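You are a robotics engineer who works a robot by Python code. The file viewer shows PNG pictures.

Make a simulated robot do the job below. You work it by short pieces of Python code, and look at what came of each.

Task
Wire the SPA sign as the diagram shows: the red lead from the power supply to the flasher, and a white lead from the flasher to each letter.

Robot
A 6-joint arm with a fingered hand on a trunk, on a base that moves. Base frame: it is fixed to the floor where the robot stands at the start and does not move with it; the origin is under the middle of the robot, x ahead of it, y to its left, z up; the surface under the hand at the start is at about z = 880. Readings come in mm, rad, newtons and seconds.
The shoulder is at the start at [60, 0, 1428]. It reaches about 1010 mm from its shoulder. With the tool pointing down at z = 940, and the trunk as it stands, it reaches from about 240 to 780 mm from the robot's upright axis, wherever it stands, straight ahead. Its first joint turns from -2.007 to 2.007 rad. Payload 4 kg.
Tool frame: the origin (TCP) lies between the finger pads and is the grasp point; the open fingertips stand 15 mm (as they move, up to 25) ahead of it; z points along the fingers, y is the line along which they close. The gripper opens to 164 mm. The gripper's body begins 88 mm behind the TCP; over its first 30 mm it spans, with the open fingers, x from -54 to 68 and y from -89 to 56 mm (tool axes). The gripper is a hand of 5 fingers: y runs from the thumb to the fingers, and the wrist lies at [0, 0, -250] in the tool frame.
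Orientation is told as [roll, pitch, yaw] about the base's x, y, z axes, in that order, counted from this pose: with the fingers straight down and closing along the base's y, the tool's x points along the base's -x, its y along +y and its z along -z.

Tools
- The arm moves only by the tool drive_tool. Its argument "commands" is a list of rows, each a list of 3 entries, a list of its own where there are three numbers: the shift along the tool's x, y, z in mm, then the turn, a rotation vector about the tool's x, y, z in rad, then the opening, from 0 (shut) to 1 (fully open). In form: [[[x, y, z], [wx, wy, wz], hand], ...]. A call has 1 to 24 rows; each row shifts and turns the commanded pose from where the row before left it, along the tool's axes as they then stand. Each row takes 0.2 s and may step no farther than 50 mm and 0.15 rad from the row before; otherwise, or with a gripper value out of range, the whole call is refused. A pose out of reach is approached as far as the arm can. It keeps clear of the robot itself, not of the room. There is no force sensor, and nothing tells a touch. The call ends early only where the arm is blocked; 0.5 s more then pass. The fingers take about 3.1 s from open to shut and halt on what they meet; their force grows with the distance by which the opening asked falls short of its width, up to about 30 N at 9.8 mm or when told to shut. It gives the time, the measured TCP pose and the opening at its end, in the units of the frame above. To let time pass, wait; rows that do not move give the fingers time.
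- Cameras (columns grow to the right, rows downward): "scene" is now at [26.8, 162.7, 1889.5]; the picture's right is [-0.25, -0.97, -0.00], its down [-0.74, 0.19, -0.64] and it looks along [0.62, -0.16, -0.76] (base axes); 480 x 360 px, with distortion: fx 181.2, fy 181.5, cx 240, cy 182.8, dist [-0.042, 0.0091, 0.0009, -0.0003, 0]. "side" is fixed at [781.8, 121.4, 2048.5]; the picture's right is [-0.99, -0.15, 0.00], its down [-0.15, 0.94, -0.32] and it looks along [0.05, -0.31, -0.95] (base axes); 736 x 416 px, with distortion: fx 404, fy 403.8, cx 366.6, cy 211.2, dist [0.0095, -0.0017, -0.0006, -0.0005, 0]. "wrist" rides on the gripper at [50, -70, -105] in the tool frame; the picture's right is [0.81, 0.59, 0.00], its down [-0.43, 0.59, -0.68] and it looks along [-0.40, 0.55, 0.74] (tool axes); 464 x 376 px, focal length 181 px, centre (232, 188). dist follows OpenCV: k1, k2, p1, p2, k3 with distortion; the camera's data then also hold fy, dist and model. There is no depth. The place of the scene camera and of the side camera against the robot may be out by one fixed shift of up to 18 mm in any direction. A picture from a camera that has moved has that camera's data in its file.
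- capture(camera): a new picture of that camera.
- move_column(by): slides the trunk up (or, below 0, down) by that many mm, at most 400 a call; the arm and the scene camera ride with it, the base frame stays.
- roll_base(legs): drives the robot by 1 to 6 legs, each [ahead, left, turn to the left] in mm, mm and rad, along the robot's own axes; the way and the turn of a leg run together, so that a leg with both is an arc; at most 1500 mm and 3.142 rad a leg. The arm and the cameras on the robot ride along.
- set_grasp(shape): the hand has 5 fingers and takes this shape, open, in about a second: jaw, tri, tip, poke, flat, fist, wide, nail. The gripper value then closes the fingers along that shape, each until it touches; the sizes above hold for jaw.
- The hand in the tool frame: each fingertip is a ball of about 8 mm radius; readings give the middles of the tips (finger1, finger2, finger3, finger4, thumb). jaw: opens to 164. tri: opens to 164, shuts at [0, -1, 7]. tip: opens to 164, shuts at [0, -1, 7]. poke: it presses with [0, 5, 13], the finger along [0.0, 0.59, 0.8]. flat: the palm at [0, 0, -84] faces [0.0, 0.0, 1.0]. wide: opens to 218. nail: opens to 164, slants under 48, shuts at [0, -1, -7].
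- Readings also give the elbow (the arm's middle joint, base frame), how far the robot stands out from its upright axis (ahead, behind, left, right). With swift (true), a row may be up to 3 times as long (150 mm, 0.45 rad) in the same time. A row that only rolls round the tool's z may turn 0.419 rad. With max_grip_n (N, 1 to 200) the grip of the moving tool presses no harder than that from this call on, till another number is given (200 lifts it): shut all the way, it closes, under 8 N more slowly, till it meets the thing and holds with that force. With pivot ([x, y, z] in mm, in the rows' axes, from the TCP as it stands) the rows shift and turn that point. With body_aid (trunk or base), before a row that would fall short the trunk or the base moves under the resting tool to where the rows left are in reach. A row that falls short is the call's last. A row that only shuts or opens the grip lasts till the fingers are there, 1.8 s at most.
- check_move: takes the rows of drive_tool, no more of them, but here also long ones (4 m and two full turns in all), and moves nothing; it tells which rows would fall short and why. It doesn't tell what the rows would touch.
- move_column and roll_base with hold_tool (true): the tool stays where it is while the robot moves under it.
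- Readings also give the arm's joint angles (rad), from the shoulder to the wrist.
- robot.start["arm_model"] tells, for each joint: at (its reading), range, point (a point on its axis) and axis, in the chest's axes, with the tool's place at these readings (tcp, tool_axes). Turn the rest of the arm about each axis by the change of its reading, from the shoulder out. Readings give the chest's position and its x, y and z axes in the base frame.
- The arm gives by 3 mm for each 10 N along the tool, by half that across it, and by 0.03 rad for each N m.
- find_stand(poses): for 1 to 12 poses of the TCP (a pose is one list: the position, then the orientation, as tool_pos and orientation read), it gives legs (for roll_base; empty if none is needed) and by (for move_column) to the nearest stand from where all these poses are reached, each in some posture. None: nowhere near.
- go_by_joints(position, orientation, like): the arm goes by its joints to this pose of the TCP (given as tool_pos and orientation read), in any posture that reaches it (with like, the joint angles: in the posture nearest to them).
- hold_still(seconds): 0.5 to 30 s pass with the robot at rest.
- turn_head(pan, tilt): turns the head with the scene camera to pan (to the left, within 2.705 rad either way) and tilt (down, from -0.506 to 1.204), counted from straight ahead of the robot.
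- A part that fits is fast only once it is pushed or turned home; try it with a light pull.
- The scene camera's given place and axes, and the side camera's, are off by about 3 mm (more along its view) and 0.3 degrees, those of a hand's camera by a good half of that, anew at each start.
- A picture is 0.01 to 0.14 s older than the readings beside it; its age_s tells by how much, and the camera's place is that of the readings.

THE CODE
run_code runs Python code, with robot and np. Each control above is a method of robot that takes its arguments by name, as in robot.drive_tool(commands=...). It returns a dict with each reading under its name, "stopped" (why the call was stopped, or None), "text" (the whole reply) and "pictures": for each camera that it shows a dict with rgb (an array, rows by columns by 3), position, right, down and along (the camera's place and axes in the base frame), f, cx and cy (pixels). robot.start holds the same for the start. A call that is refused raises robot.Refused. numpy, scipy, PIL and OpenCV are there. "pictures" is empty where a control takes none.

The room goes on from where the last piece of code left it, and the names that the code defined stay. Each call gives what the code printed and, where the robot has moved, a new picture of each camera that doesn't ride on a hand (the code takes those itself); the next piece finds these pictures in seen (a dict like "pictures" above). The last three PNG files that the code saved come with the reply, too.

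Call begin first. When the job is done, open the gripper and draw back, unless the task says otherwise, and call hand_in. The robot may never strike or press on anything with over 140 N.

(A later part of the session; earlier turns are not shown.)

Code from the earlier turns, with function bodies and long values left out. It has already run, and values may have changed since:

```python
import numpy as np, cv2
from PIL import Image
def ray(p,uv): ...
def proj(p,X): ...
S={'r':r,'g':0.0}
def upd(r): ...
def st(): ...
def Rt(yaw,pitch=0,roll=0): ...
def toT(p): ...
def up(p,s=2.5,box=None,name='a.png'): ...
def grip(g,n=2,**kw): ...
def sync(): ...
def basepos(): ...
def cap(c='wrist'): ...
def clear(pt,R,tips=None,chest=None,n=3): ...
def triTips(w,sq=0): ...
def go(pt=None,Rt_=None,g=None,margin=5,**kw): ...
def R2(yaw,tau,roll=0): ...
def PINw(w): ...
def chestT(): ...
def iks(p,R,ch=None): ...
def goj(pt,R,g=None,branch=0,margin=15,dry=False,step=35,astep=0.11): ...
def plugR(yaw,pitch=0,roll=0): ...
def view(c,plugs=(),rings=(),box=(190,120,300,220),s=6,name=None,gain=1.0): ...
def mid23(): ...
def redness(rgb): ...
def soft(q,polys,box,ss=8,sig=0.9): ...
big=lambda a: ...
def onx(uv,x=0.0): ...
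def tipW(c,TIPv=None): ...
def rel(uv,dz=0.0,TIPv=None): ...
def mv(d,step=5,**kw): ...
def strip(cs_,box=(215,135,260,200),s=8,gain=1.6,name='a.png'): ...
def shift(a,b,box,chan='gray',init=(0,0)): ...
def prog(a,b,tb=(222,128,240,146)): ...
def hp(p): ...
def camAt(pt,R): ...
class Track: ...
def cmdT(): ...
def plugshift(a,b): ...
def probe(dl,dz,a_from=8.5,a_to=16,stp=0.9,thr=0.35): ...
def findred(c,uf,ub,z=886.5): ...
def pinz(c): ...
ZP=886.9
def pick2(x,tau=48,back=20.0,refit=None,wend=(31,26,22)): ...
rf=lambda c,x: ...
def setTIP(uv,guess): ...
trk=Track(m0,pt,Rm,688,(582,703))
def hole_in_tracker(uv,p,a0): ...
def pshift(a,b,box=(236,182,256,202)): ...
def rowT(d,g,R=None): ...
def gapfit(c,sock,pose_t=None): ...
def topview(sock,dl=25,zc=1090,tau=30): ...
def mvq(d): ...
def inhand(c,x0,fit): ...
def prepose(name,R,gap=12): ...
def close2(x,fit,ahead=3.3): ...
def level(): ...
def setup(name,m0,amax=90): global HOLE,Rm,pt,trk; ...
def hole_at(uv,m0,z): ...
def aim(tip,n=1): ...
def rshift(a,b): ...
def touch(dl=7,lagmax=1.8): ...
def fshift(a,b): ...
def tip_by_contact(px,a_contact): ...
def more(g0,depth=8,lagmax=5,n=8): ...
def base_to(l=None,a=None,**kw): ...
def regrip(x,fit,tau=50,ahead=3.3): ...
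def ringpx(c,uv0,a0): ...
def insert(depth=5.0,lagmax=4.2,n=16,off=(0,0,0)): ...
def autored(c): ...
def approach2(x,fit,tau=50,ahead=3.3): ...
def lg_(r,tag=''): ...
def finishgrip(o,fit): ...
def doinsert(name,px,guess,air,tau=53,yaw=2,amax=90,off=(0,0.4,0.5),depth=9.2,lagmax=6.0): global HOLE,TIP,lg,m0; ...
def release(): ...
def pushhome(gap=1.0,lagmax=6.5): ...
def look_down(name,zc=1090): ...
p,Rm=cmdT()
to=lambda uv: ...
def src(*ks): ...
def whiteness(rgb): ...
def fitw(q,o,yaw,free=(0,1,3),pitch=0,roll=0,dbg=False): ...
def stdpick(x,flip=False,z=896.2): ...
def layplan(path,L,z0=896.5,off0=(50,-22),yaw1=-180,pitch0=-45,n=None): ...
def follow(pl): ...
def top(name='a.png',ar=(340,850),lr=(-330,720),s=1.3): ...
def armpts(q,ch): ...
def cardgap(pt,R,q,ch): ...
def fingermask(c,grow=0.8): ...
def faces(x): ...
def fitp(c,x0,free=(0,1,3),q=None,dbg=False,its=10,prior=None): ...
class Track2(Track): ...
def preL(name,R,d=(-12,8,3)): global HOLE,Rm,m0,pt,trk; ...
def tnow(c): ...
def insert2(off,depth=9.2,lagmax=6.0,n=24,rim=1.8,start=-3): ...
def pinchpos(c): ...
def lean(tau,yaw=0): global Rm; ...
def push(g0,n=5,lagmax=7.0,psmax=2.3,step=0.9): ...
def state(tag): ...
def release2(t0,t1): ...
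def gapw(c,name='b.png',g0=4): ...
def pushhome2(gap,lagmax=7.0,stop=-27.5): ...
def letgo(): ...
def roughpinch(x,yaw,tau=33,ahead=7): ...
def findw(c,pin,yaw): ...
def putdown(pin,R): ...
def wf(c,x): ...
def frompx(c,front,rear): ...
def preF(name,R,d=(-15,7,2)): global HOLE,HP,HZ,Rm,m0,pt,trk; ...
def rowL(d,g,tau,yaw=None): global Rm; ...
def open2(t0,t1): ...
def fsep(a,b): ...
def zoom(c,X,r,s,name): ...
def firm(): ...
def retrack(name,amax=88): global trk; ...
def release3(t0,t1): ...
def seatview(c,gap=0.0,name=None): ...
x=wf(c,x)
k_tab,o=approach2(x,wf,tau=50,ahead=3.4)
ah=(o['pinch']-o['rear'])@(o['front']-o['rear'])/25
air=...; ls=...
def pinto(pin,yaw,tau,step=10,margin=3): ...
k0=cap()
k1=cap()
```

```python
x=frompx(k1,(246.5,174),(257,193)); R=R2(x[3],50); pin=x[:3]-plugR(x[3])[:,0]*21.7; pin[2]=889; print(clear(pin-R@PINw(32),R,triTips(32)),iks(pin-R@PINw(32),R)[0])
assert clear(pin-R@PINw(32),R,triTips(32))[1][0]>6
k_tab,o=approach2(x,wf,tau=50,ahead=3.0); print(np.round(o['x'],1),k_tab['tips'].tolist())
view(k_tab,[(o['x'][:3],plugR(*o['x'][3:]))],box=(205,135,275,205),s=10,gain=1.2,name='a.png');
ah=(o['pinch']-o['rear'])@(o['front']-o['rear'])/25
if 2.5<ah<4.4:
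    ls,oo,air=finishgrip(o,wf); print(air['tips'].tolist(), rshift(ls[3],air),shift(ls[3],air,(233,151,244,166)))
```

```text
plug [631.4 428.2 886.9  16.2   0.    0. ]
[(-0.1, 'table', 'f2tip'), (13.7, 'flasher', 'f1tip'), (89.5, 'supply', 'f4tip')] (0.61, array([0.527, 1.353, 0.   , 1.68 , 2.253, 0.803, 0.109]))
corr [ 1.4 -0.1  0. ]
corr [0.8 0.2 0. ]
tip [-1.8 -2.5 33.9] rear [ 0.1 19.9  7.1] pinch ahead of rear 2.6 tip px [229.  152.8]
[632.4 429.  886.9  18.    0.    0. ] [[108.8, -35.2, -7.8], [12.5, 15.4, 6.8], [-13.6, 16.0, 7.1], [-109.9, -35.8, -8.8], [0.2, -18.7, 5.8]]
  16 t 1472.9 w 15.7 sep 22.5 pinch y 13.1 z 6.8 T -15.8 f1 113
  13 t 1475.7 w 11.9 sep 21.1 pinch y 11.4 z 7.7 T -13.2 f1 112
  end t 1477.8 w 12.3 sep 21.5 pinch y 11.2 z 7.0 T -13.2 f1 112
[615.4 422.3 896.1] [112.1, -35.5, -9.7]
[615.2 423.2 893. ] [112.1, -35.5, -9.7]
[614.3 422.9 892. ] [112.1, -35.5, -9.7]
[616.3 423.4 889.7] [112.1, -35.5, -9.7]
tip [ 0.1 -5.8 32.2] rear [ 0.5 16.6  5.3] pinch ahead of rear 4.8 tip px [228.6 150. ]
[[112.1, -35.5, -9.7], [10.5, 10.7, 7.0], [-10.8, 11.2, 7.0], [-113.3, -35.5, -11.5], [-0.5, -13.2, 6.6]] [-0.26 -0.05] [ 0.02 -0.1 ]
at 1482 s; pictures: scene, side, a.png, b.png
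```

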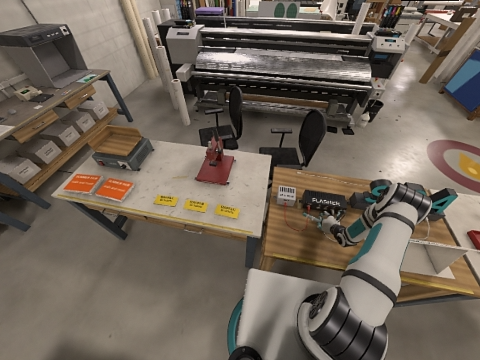

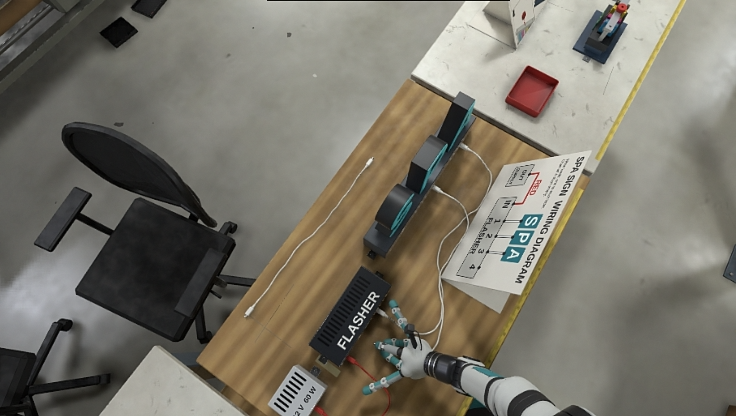

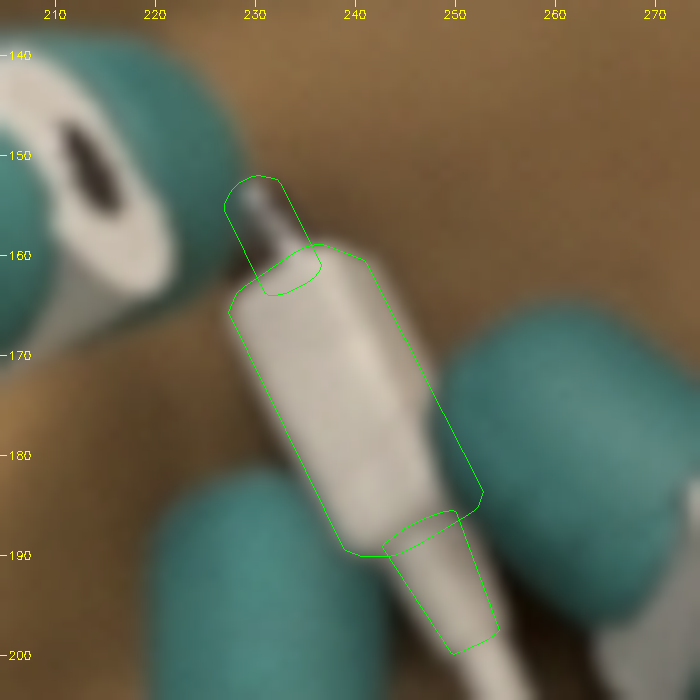

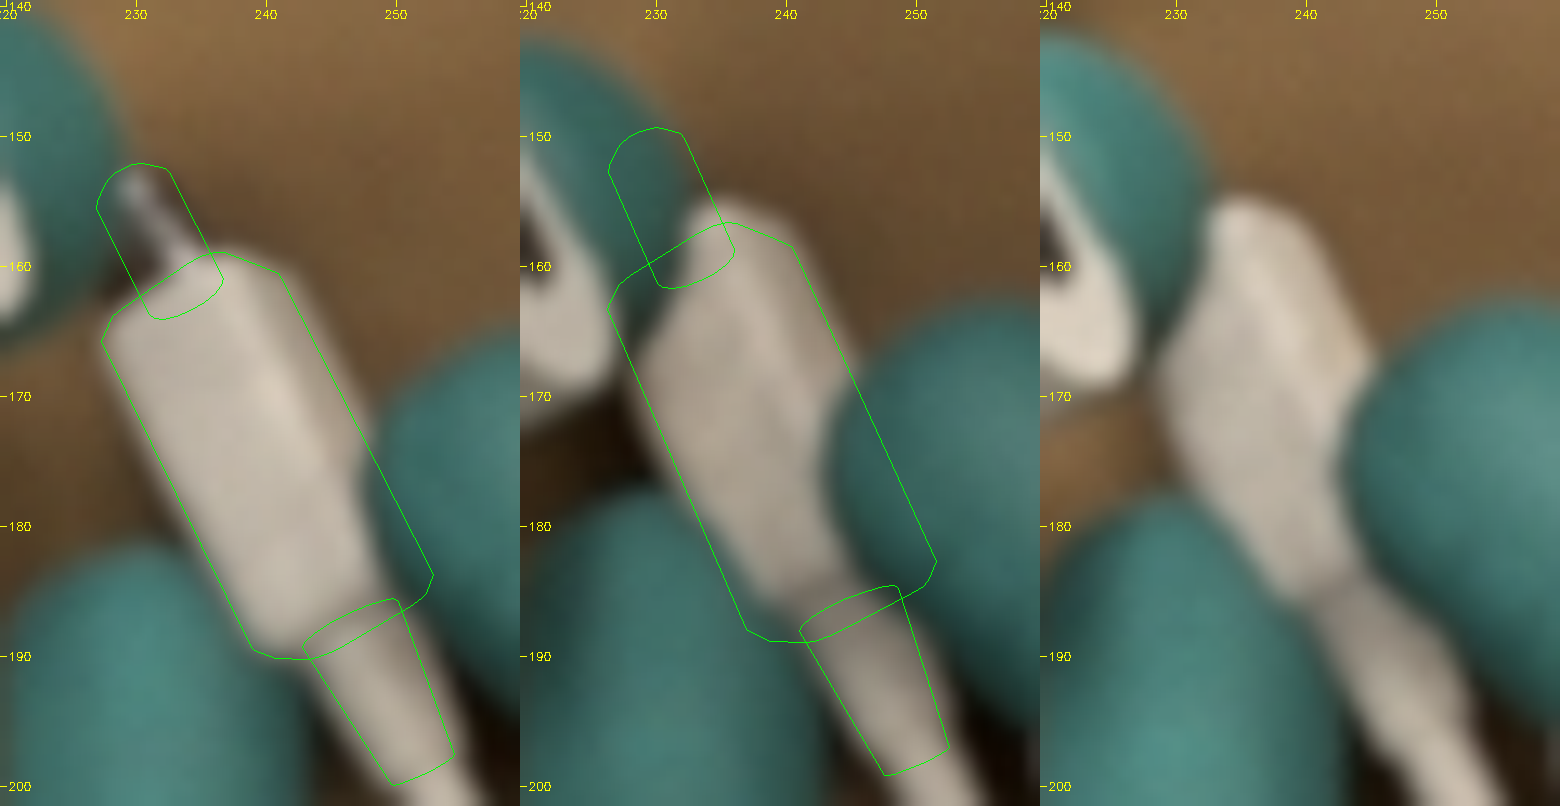

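```python
x_=oo['x'].copy(); x_[:3]+=plugR(x_[3])[:,0]*2.0; oo=inhand(ls[3],x_,wf); view(ls[3],[(oo['x'][:3],plugR(*oo['x'][3:]))],box=(220,140,260,202),s=13,gain=1.2,name='c.png')
TIP=setTIP((228.3,148.0),np.array([0.2,-6.8,33.7])); print(TIP); R=R2(0.5,51.5)
go(np.array([645,415,919])-R2(5,51)@TIP,R2(5,51),step=8); preF('2',R)
```

```text
tip [-0.  -6.8 33.3] rear [ 0.3 15.6  6.4] pinch ahead of rear 3.3 tip px [227.8 148.6]
[ 0.51921483 -6.77157088 33.80182839]
[(3.3, 'flasher', 'Ttip'), (30.1, 'table', 'f3'), (67.8, 'supply', 'f4tip')] (0.23, array([0.455, 1.29 , 0.   , 1.75 , 2.63 , 0.811, 0.064]))
ring px [230.  130.3] [9.6 3.3] HOLE at z [685.2 394.8 916.6] on plane [686.  395.2 915.3] n 14773 plug shift [-1.43 -0.33] [-0.62 -1.02] [[112.1, -35.5, -9.7], [9.8, 10.0, 5.5], [-11.4, 10.7, 6.1], [-113.3, -35.5, -11.5], [-0.5, -13.2, 6.6]]
at 1486 s; pictures: scene, side, c.png, a.png, b.png
```

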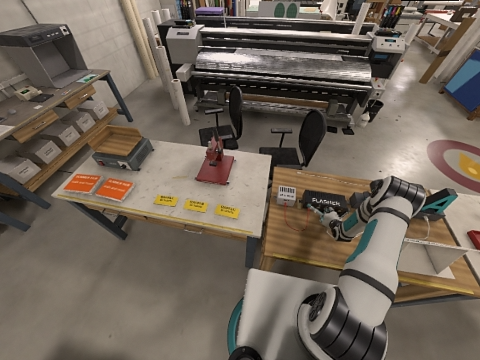

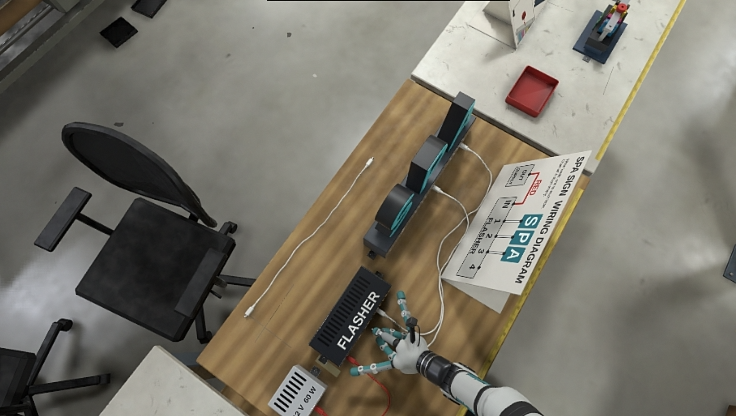

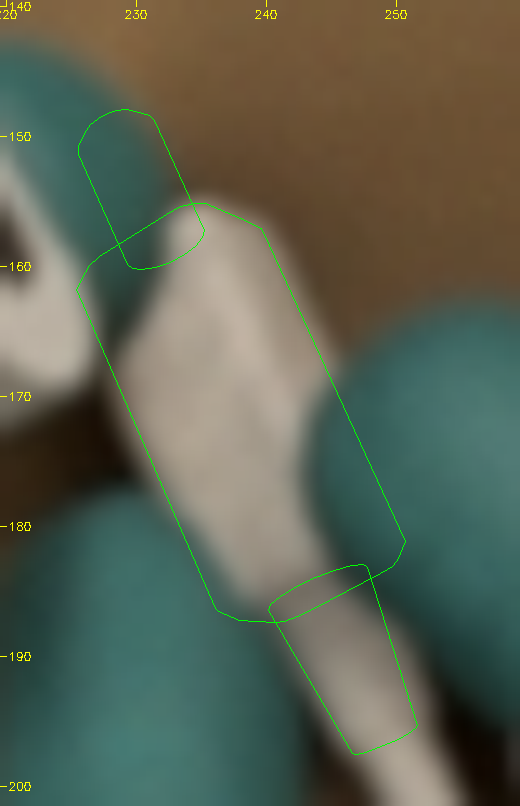

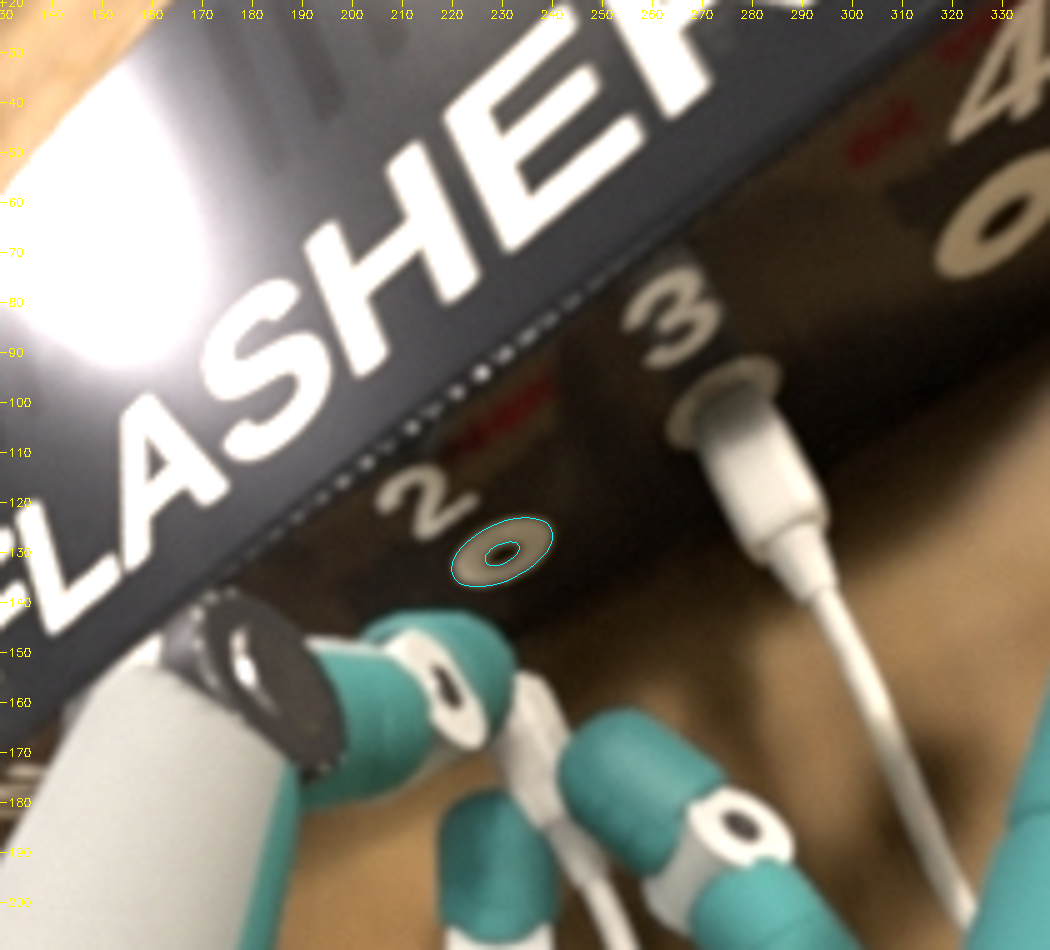

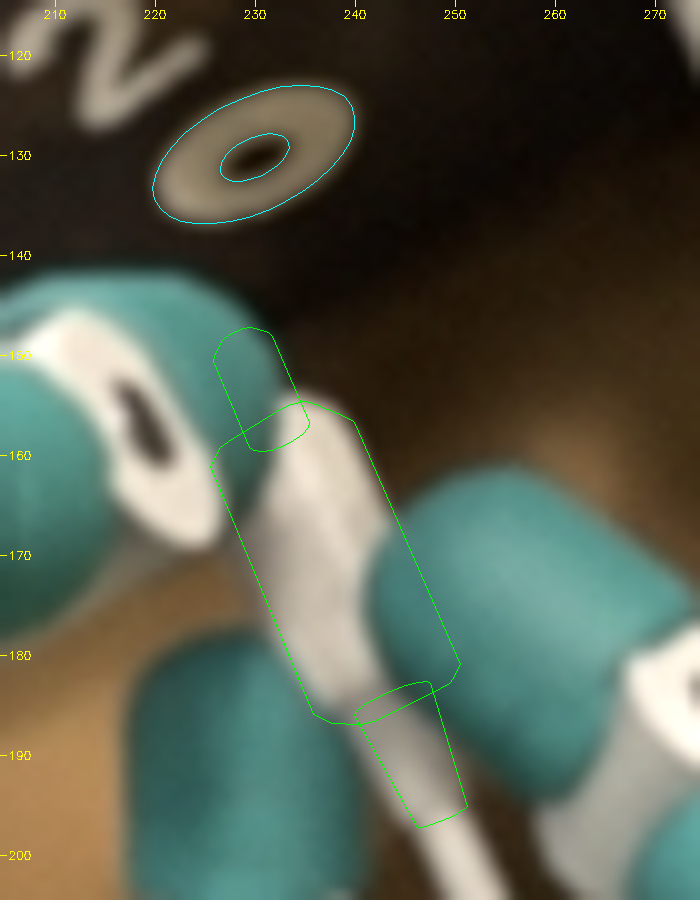

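```python
def droptrk(poly):
    uv=proj(camAt(trk.pt,Rm),trk.X); m=np.zeros((376,464),'u1'); cv2.fillPoly(m,[np.array(poly)],1); k=m[np.round(uv[:,1]).astype(int),np.round(uv[:,0]).astype(int)]==0; trk.X=trk.X[k]; trk.t=trk.t[k]; print(len(trk.X))
droptrk([(262,104),(288,90),(340,200),(290,200)])
TIP=setTIP((227.6,147.3),np.array([0.0,-7.5,33.5])); print(TIP)
lg=insert2((0,0.2,-0.5))
strip([lg[0],lg[len(lg)//2]]+lg[-2:],box=(210,128,258,195),s=8,gain=1.4)
```

```text
14129
[ 0.45698819 -7.69388101 33.75194904]
start [-3.03  0.4  -0.67]
[-1.44  0.06 -0.79] lag -0.6 [ 0.06 -0.51] 112.1 [-13.2   6.6]
[-1.49  0.1  -0.81] lag 0.5 [ 0.16 -0.47] 112.1 [-13.2   6.6]
[ 0.04  0.44 -0.89] lag -0.1 [ 0.42 -0.44] 112.1 [-13.2   6.6]
[ 0.87  0.64 -1.06] lag 0.1 [ 0.48 -0.34] 112.1 [-13.2   6.6]
[ 1.88  0.36 -1.41] lag 0.1 [ 0.54 -0.29] 112.1 [-13.2   6.6]
[ 2.66  0.1  -1.43] lag 0.3 [ 0.9  -0.17] 112.1 [-13.2   6.6]
[ 3.24 -0.06 -0.67] lag 0.7 [ 0.9  -0.18] 112.1 [-13.2   6.6]
[ 4.17 -0.01 -0.89] lag 0.8 [ 0.94 -0.08] 112.1 [-13.2   6.6]
[ 4.61 -0.   -1.08] lag 1.4 [ 0.99 -0.03] 112.1 [-13.2   6.6]
[ 5.48  0.08 -1.27] lag 1.5 [1.04 0.05] 112.1 [-13.2   6.6]
[ 5.52  0.08 -1.34] lag 2.5 [1.02 0.04] 112.1 [-13.2   6.6]
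[ 6.05  0.09 -0.8 ] lag 2.9 [ 1.03 -0.02] 112.1 [-13.2   6.6]
[ 6.26  0.1  -1.13] lag 3.7 [1.11 0.1 ] 112.1 [-13.2   6.6]
[ 6.98  0.33 -1.65] lag 4.0 [1.27 0.35] 112.1 [-13.2   6.6]
[ 7.8   0.57 -1.47] lag 4.2 [1.65 0.43] 112.1 [-13.2   6.6]
[ 8.32  0.33 -2.08] lag 4.7 [1.7  0.72] 112.1 [-13.2   6.6]
[10.59  0.03 -1.42] lag 3.4 [1.67 0.52] 112.1 [-13.2   6.6]
at 1496 s; pictures: scene, side, a.png
```

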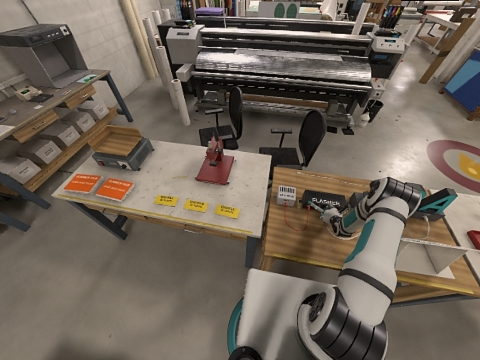

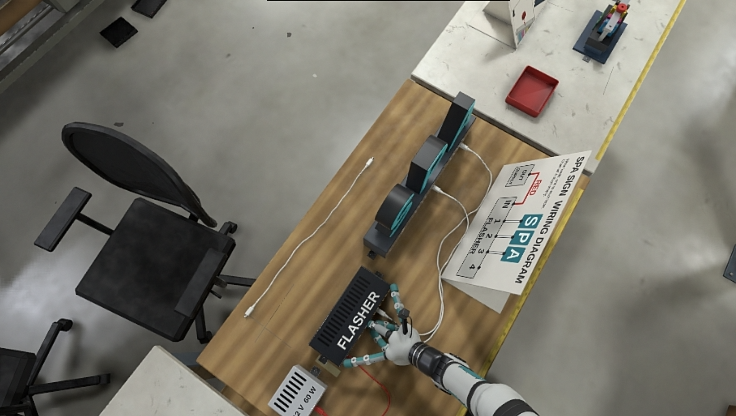

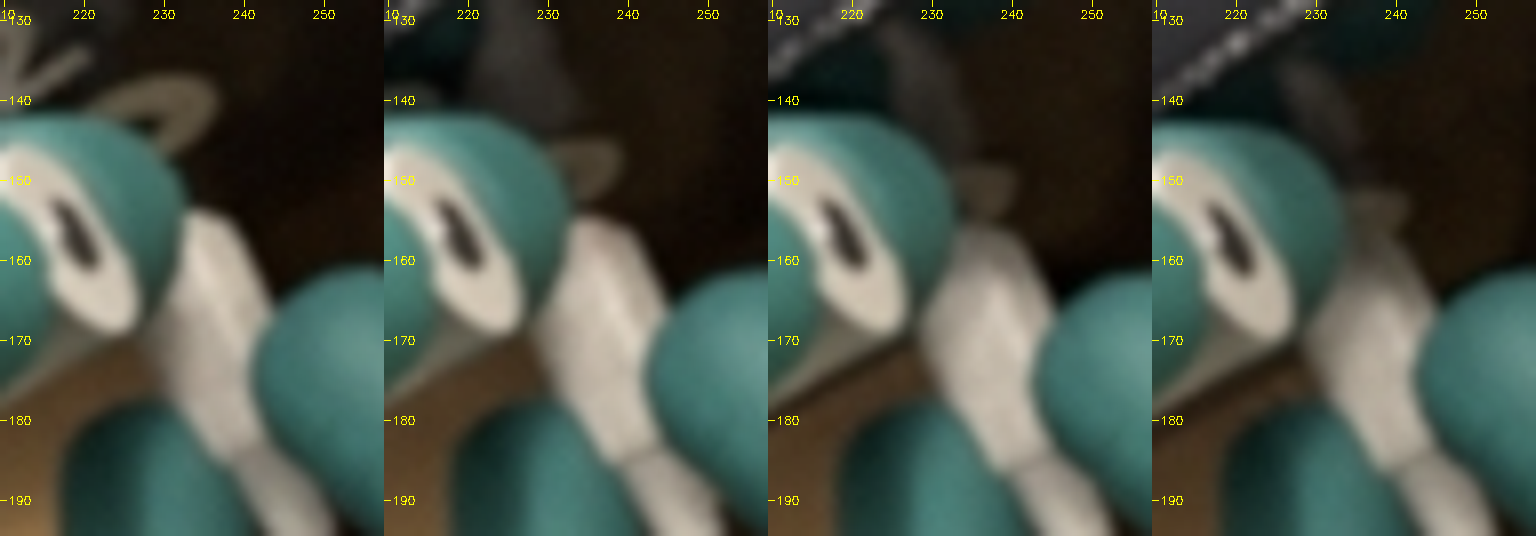

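```python
rl=release3(51.5,51.5); strip(rl,box=(210,128,262,200),s=7,gain=1.4,name='c.png')
if len(rl)==4:
    HOLE=(HZ+HP)/2; ph=pushhome2(0.8,lagmax=6.5); lv=letgo(); Image.fromarray(np.hstack([seatview(c_) for c_ in (rl[3],lv[0],lv[1])])).save('a.png')
```

```text
unload pinch [-22.9   0.    0.5] lag [2.7 0.3 1.4] sep 22.4 y 11.2 T -14.1 f1 112
1N pinch [-21.6  -0.2  -0.2] lag [2.1 0.5 1. ] sep 24.2 y 11.6 T -14.1 f1 109
px wider 1.12
open pinch [-34.7   1.5   3.1] lag [ 0.4 -0.8  0.7] sep 29.2 y 19.1 T -24.5 f1 113
card [180.  182.4 185.5]
pinch [-34.9   0.    0.9] [[107.0, -35.8, -4.6], [9.4, 14.3, 8.7], [-10.1, 14.5, 7.0], [-107.8, -33.9, -7.5], [0.8, -13.9, 6.4]]
[-33.1   0.2  -0.7] lag 1.1 [  9.6 -10.3] [12.8 12.8] 113.1 [-16.8   5.8]
[-32.7   0.1  -0.8] lag 2.3 [ 9.6 -9.9] [12.8 13.1] 111.0 [-16.8   5.8]
[-32.2   0.4  -1.3] lag 3.3 [ 10.2 -10.6] [13.9 13.3] 113.5 [-16.8   5.8]
[-31.7   0.2  -1.4] lag 4.3 [ 10.2 -10.6] [13.9 13.3] 113.5 [-16.8   5.8]
[-31.1   0.3  -1.9] lag 5.1 [ 10.2 -10.6] [13.9 13.3] 113.5 [-16.8   5.8]
[-30.8   0.5  -2.5] lag 6.3 [ 10.2 -10.6] [13.9 13.3] 113.5 [-16.8   5.8]
[-30.7   0.4  -2.8] lag 7.7 [ 10.2 -10.6] [13.9 13.3] 113.5 [-16.8   5.8]
1N pinch [-30.2   0.3  -1.8] lag [ 1.8 -0.4  1.6] sep 19.4 y 13.9 T -14.7 f1 111
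open pinch [-34.8  -0.6  -0.9] lag [-0.6  0.1  1.9] sep 25.2 y 18.3 T -22.1 f1 112
at 1526 s; pictures: scene, side, c.png, a.png
```

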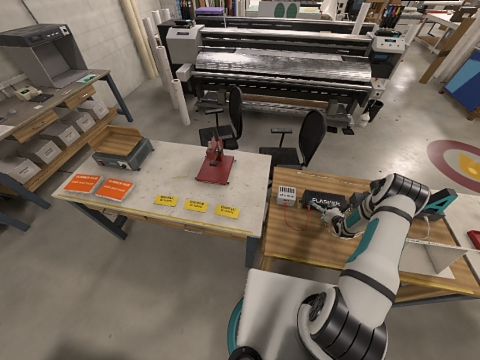

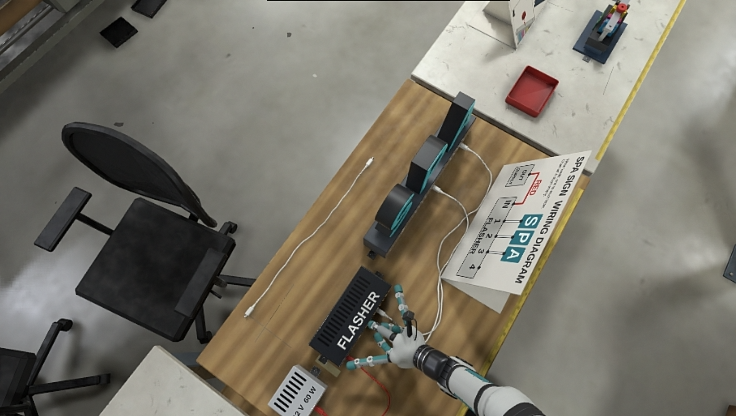

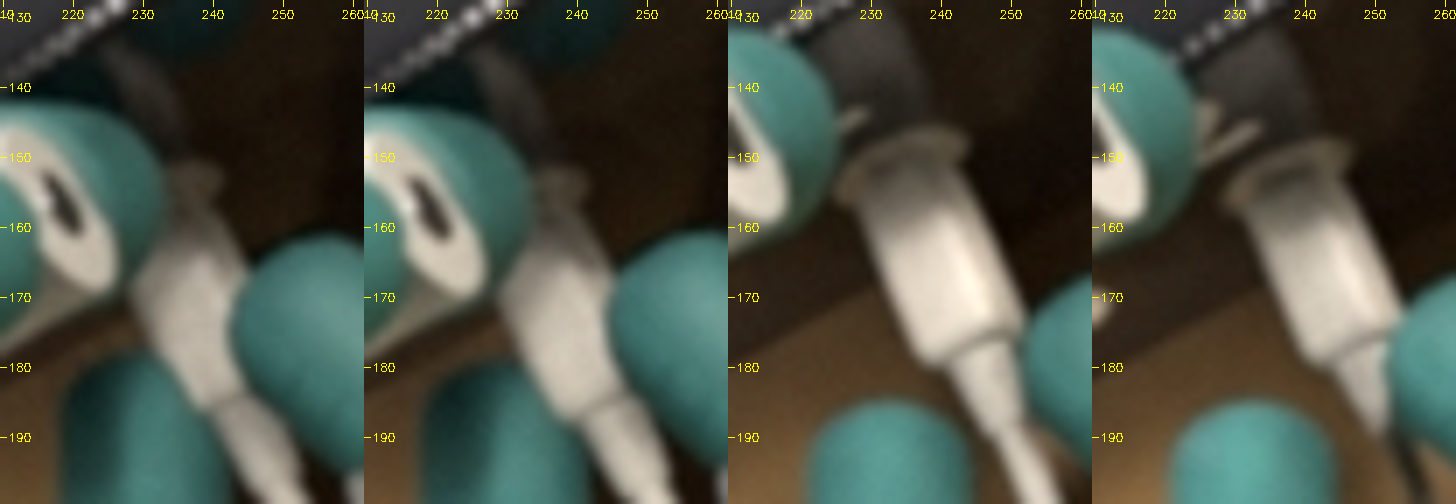

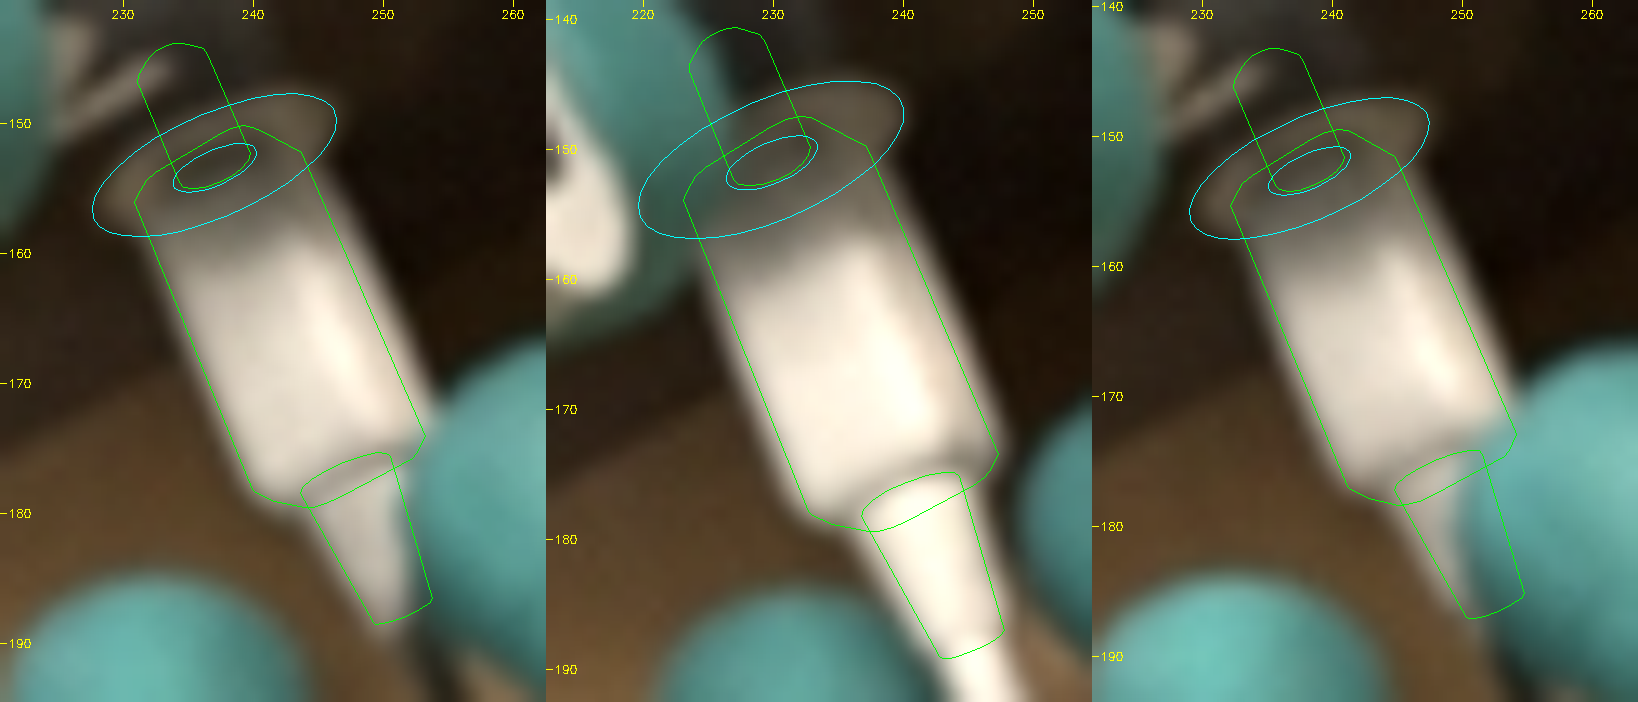

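```python
p,R=cmdT(); mv([-5,0,40],step=15); go([620,430,1200],R2(0,40),40/164)
goj([540,800,1250],Rt(-90)); 
base_to(l=335,a=0); sd=top(ar=(340,1030),lr=(-330,720),s=1.2); base_to(l=335,a=120); base_to(l=335,a=200); upd(robot.turn_head(pan=-0.1,tilt=1.15))
up(cap('side'),5,(480,270,680,416),'b.png'); up(cap('scene'),3,(140,130,440,330),'c.png')
```

```text
joint path 30 rows; least gap (211.4, 'letters', 'f1tip') q [-0.41  0.45  0.    1.81  0.    0.88  0.41]
chest(table) [  -1.   343.  1427.8] heading -0.3
t 1538.5 TCP(table) [ 537.4  548.6 1248.6] rpy(table,deg) [ -0.1  -0.1 -89.9] w 40.7 q [-0.412, 0.443, 0.0, 1.824, 0.0, 0.876, 0.407]
chest(table) [ 122.4  330.4 1428.1] heading -0.2
t 1540.4 TCP(table) [ 660.8  537.8 1247.9] rpy(table,deg) [ -0.2   0.  -89.9] w 40.7 q [-0.412, 0.445, 0.0, 1.822, 0.0, 0.876, 0.405]
chest(table) [ 198.6  334.9 1427.4] heading -0.2
t 1542.2 TCP(table) [ 735.7  542.3 1249.5] rpy(table,deg) [ -0.1   0.  -89.9] w 40.7 q [-0.412, 0.442, 0.0, 1.826, 0.0, 0.874, 0.407]
at 1543 s; pictures: scene, side, a.png, b.png, c.png
```

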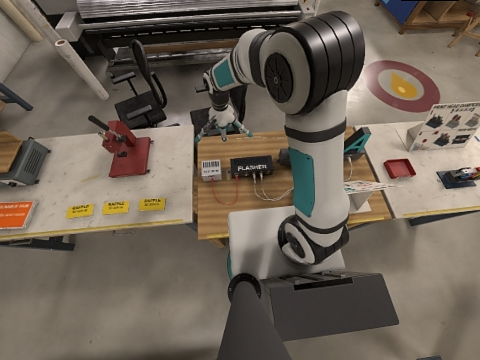

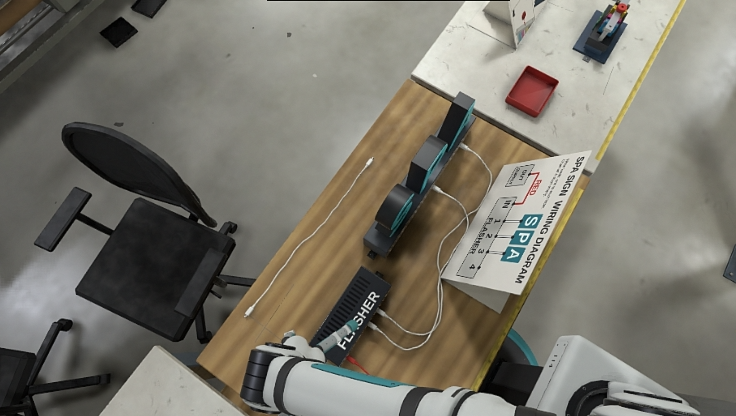

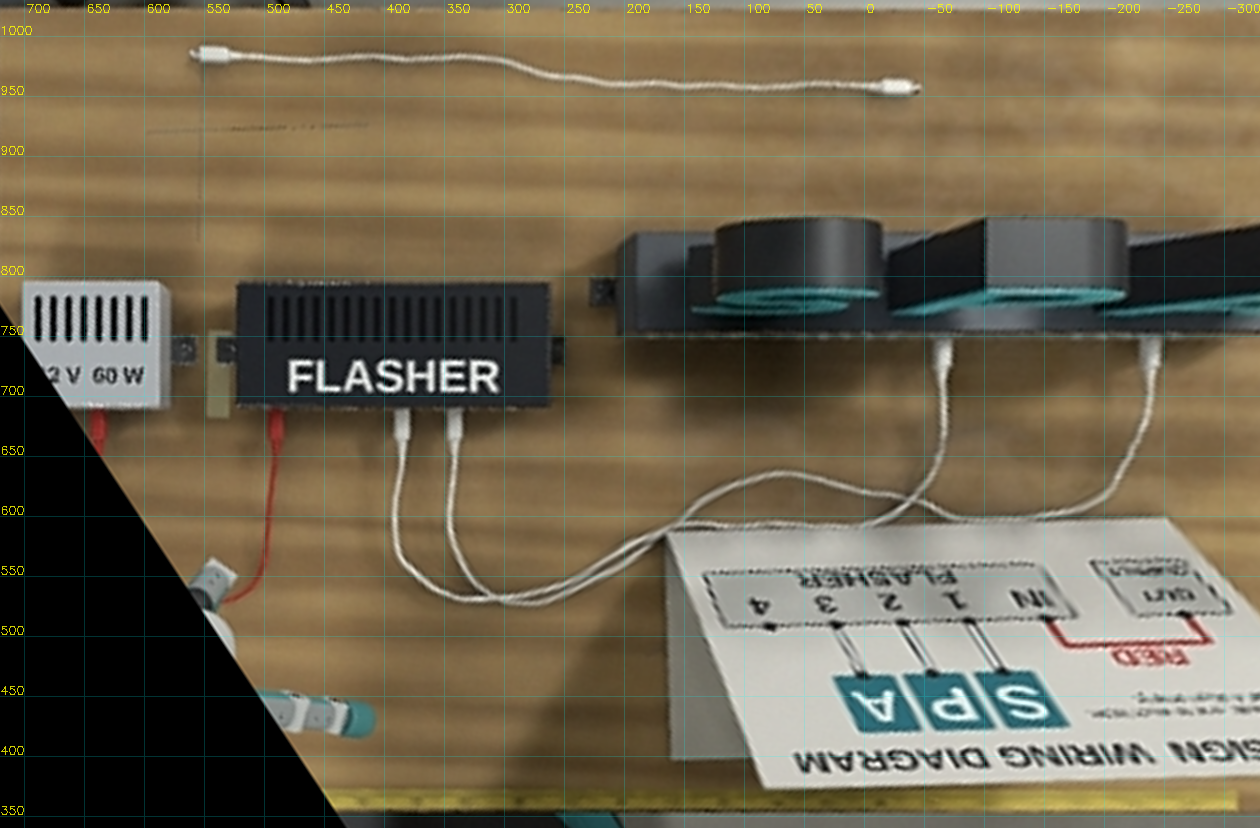

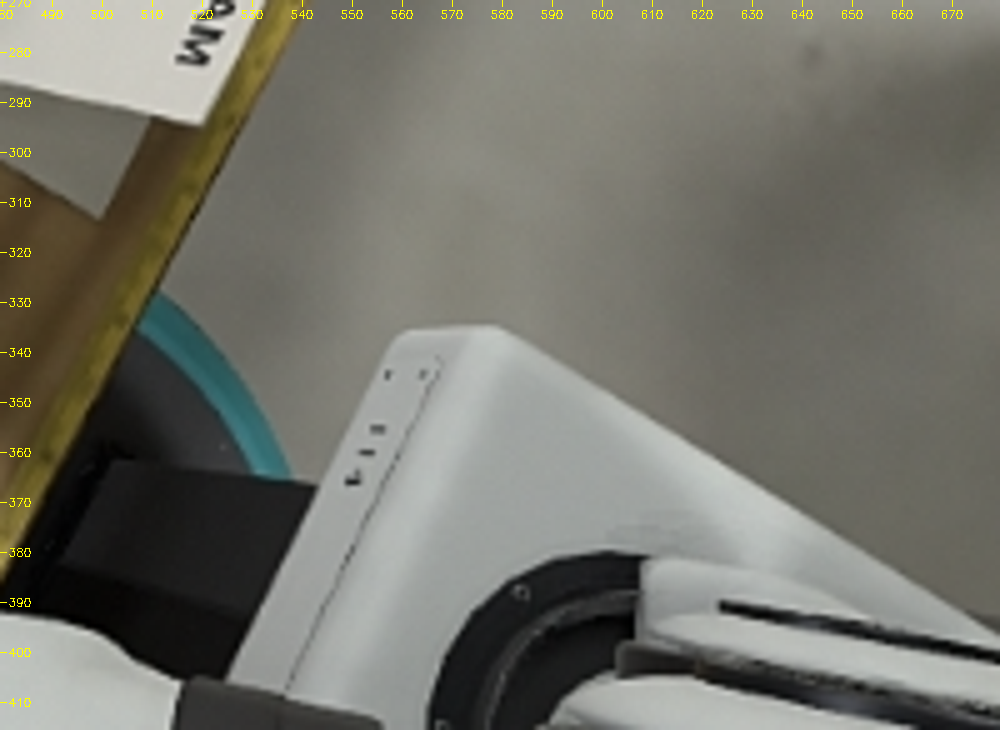

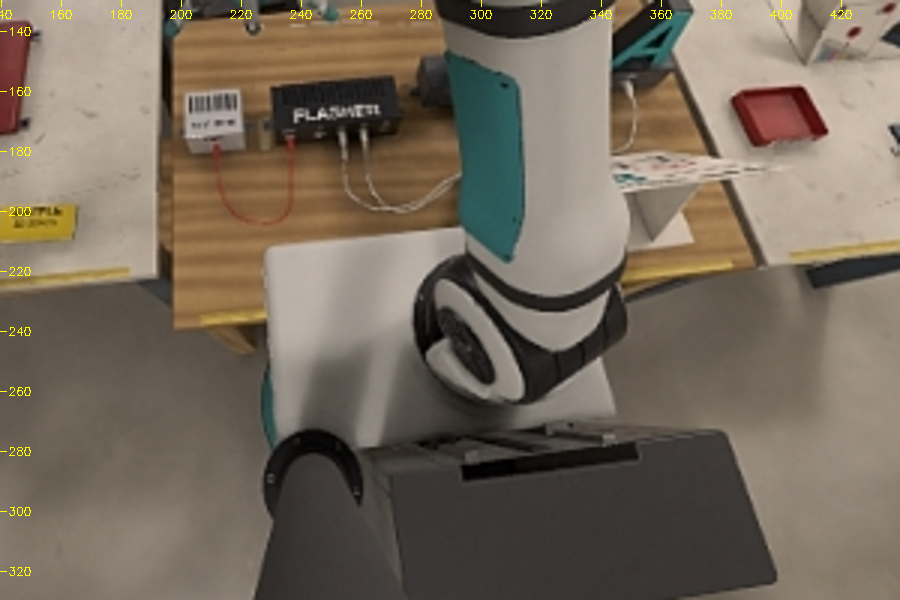

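```python
sd=toT(seen['side']); sc=toT(seen['scene'])
d1=ray(sd,np.array([565,360.])); d2=ray(sc,np.array([260,209.])); t=np.linalg.solve(np.c_[d1[[0,2]],-d2[[0,2]]],(sc['position']-sd['position'])[[0,2]]); top_=sd['position']+d1*t[0]; print('top front',top_.round())
d=ray(sd,np.array([543,366.])); print('bottom',(sd['position']+d*((top_[0]+6-sd['position'][0])/d[0])).round())
d=ray(sd,np.array([578,335.])); print('right corner',(sd['position']+d*((top_[2]-sd['position'][2])/d[2])).round())
for ba,bl,z in ((220,335,1300),(230,335,1300),(230,335,1330),(210,345,1260),(240,330,1340)):
    print(ba,bl,z,iks(np.array([986,549,896.]),Rt(-90),(np.array([ba,bl,z*1.]),np.eye(3)))[:1],'leg',round(np.hypot(386-ba,654-bl)-312))
```

```text
top front [ 360.  267. 1302.]
bottom [ 366.  286. 1243.]
right corner [ 359.  216. 1302.]
220 335 1300 [(0.27, array([-0.294,  1.525,  0.   ,  0.474,  0.001,  1.144,  0.293]))] leg 48
230 335 1300 [(0.34, array([-0.298,  1.449,  0.   ,  0.62 ,  0.001,  1.073,  0.297]))] leg 43
230 335 1330 [(0.33, array([-0.298,  1.541,  0.   ,  0.52 ,  0.001,  1.08 ,  0.297]))] leg 43
210 345 1260 [(0.22, array([-0.277,  1.466,  0.   ,  0.482,  0.001,  1.194,  0.277]))] leg 44
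240 330 1340 [(0.39, array([-0.308,  1.515,  0.   ,  0.599,  0.001,  1.028,  0.308]))] leg 43
at 1543 s; pictures: none, as the robot has not moved
```

```python
base_to(l=320,a=200); base_to(l=320,a=233); print(S['r']['stopped']); r=upd(robot.move_column(by=-100)); sync(); st(); basepos()
print(iks(np.array([986,549,896.]),Rt(-90))[0],clear(np.array([986,549,896.]),Rt(-90)))
go([985,549,1030],Rt(-90),36/164); go([985,549,925],Rt(-90),36/164,step=20); grip(36/164,2); c=cap(); st(); basepos()
x=fitw(toT(c),[985,561,ZP],90)[0]; x=wf(c,x); print(x.round(1)); view(c,[(x[:3],plugR(*x[3:]))],box=(190,100,300,200),s=7,name='b.png');
```

```text
chest(table) [ 200.   320.3 1427.2] heading -0.2
t 1544.6 TCP(table) [ 738.3  526.1 1249.4] rpy(table,deg) [ -0.1   0.  -89.9] w 40.7 q [-0.41, 0.442, 0.0, 1.824, 0.0, 0.874, 0.405]
chest(table) [ 233.5  320.4 1427.5] heading -0.2
t 1546.2 TCP(table) [ 771.7  526.1 1248.8] rpy(table,deg) [ -0.1   0.  -89.9] w 40.7 q [-0.412, 0.442, 0.0, 1.824, 0.0, 0.876, 0.407]
None
t 1547.9 TCP(table) [ 771.6  526.8 1149.6] rpy(table,deg) [ -0.1   0.  -89.9] w 40.7 q [-0.412, 0.443, 0.0, 1.822, 0.0, 0.876, 0.405]
chest(table) [ 232.1  319.4 1327. ] heading -0.2
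(0.31, array([-0.323,  1.554,  0.   ,  0.485,  0.002,  1.102,  0.318])) [(1.0, 'table', 'Ttip'), (76.5, 'tableL', 'f1tip'), (108.5, 'supply', 'cam')]
t 1552.0 TCP(table) [983.9 548.8 923.9] rpy(table,deg) [ -0.1  -0.2 -89.8] w 35.3 q [-0.325, 1.435, 0.0, 0.637, 0.0, 1.068, 0.319]
chest(table) [ 233.5  320.5 1327.5] heading -0.2
[985.4 562.5 886.9  88.4   0.    0. ]
at 1552 s; pictures: scene, side, b.png
```

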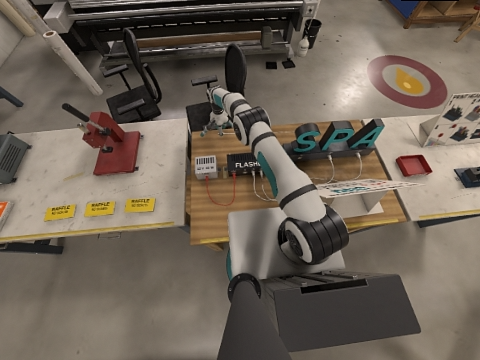

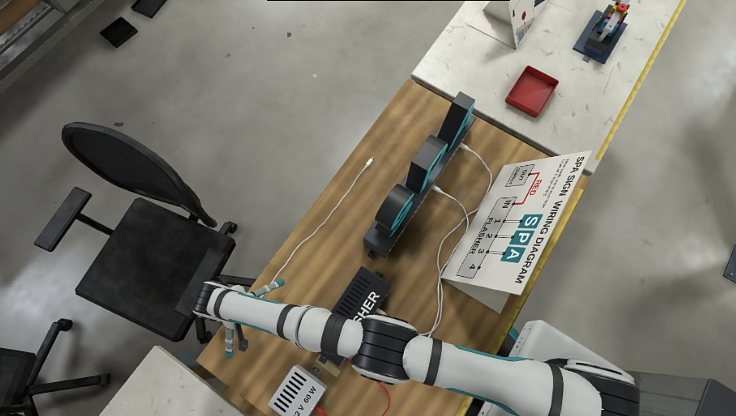

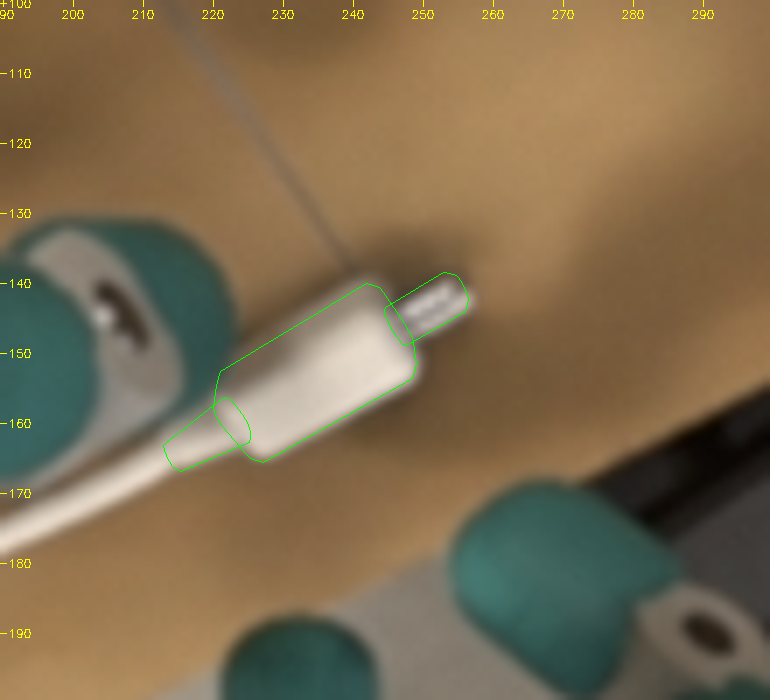

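```python
k=stdpick(x); assert 5<S['r']['gripper_width']<12
go([960,530,1000],Rt(-90),step=20); upd(robot.move_column(by=100)); sync(); st()
go([920,420,1250],Rt(-90,-10),step=22); go([890,350,1480],Rt(-90,-28),step=16); go([860,360,1600],Rt(-90,-36),step=12); upd(robot.hold_still(seconds=2)); st(); print(S['r']['fingertips'])
upd(robot.turn_head(pan=0.2,tilt=0.9)); zoom(cap('scene'),[880,320,1020],50,8,'b.png');
```

```text
fit [984.7 562.4 886.9  88.7   0.    0. ] corr [ -0.1   0.  -20.3]
t 1554.7 TCP(table) [985.  549.  896.7] rpy(table,deg) [  0.2  -0.2 -91.7] w 30.8 q [-0.326, 1.524, 0.0, 0.539, -0.005, 1.075, 0.354]
9.7 [[111.0, -36.0, -8.6], [9.3, 12.3, 7.5], [-7.8, 11.0, 7.6], [-110.8, -36.6, -8.8], [-0.1, -13.9, 6.5]]
9.2 [[94.9, -30.9, 3.4], [6.9, 9.9, 6.5], [-7.1, 10.1, 7.1], [-95.3, -29.8, 3.4], [0.2, -13.6, 6.4]]
t 1561.0 TCP(table) [ 960.3  529.3 1098.9] rpy(table,deg) [  0.2  -0.3 -90.1] w 7.7 q [-0.311, 1.141, 0.0, 1.002, -0.005, 0.993, 0.312]
t 1572.7 TCP(table) [ 858.9  360.2 1599.4] rpy(table,deg) [ 35.8   0.  -90.2] w 9.3 q [-0.101, -0.061, 0.0, 1.672, -0.073, 0.909, 0.127]
[[94.9, -30.9, 3.4], [8.7, 9.8, 6.1], [-6.6, 8.9, 7.5], [-95.3, -29.8, 3.4], [-0.1, -13.0, 6.5]]
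at 1574 s; pictures: scene, side, a.png, b.png
```

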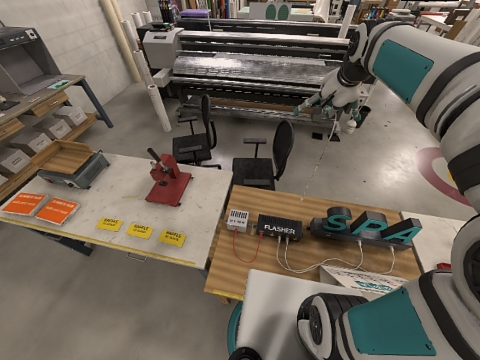

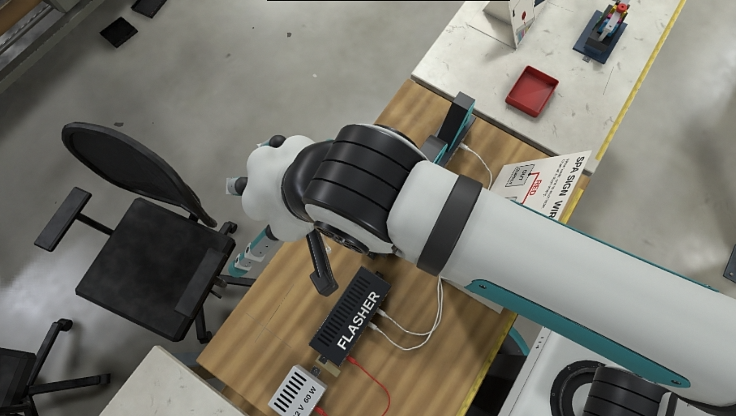

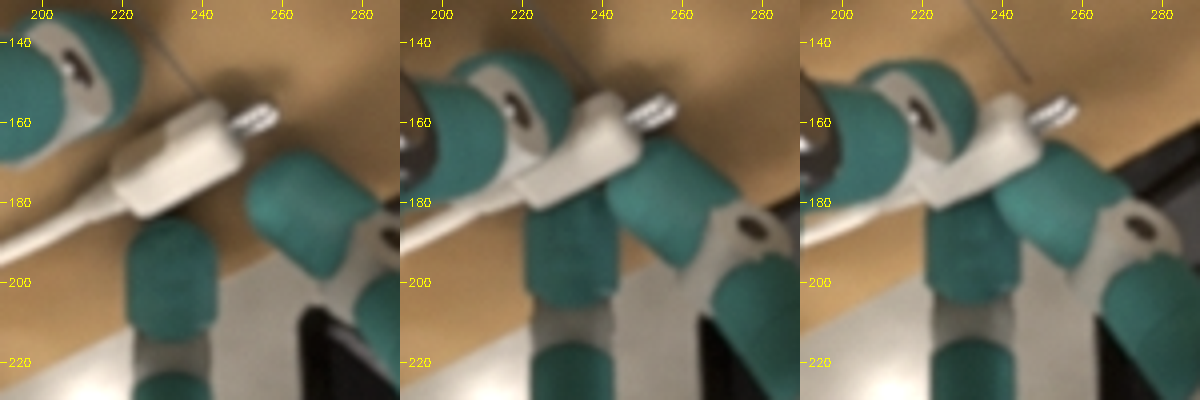

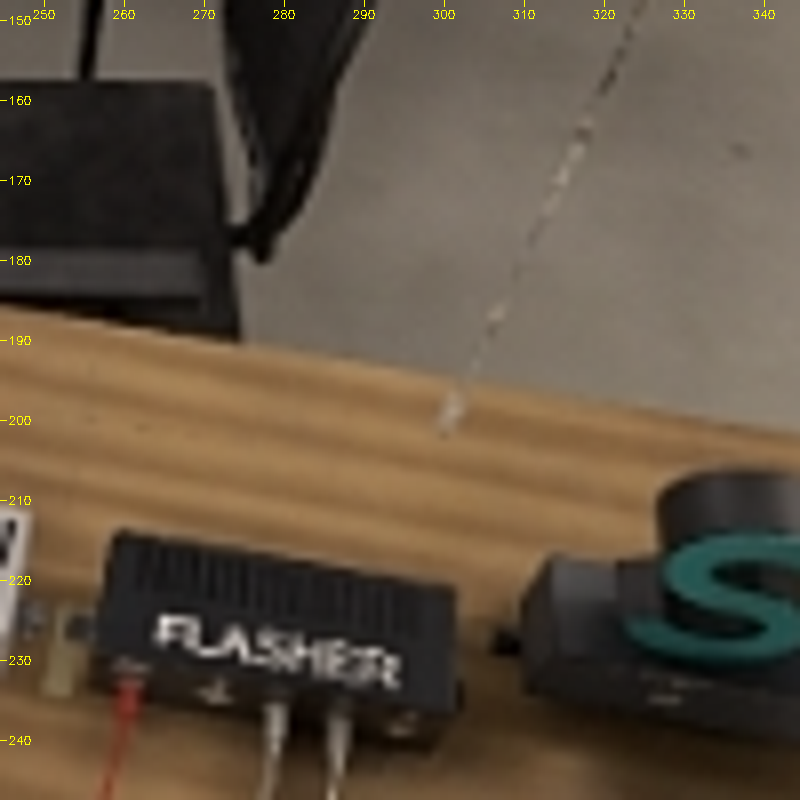

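```python
base_to(a=0); base_to(l=100,a=-60,hold_tool=True)
go([600,300,1545],Rt(-90,-34),step=10); upd(robot.hold_still(seconds=4)); sc=cap('scene'); sd=cap('side'); st()
zoom(sc,[630,280,960],30,12,'a.png'); zoom(sd,[630,280,960],45,8,'b.png');
```

```text
chest(table) [  -2.   319.1 1425.5] heading -0.1
t 1578.7 TCP(table) [ 626.2  361.  1599.1] rpy(table,deg) [ 36.   -0.1 -90.1] w 8.5 q [-0.099, -0.063, 0.0, 1.676, -0.073, 0.904, 0.126]
chest(table) [ -58.5   99.4 1426. ] heading 0.1
t 1584.1 TCP(table) [ 625.5  360.8 1598.4] rpy(table,deg) [ 35.9   0.1 -89.8] w 8.1 q [-0.497, 0.298, 0.0, 1.243, -0.326, 1.054, 0.581]
t 1590.5 TCP(table) [ 599.1  300.  1546.3] rpy(table,deg) [ 34.3   0.1 -89.8] w 5.3 q [-0.41, 0.157, 0.0, 1.546, -0.288, 0.899, 0.527]
at 1591 s; pictures: scene, side, a.png, b.png
```

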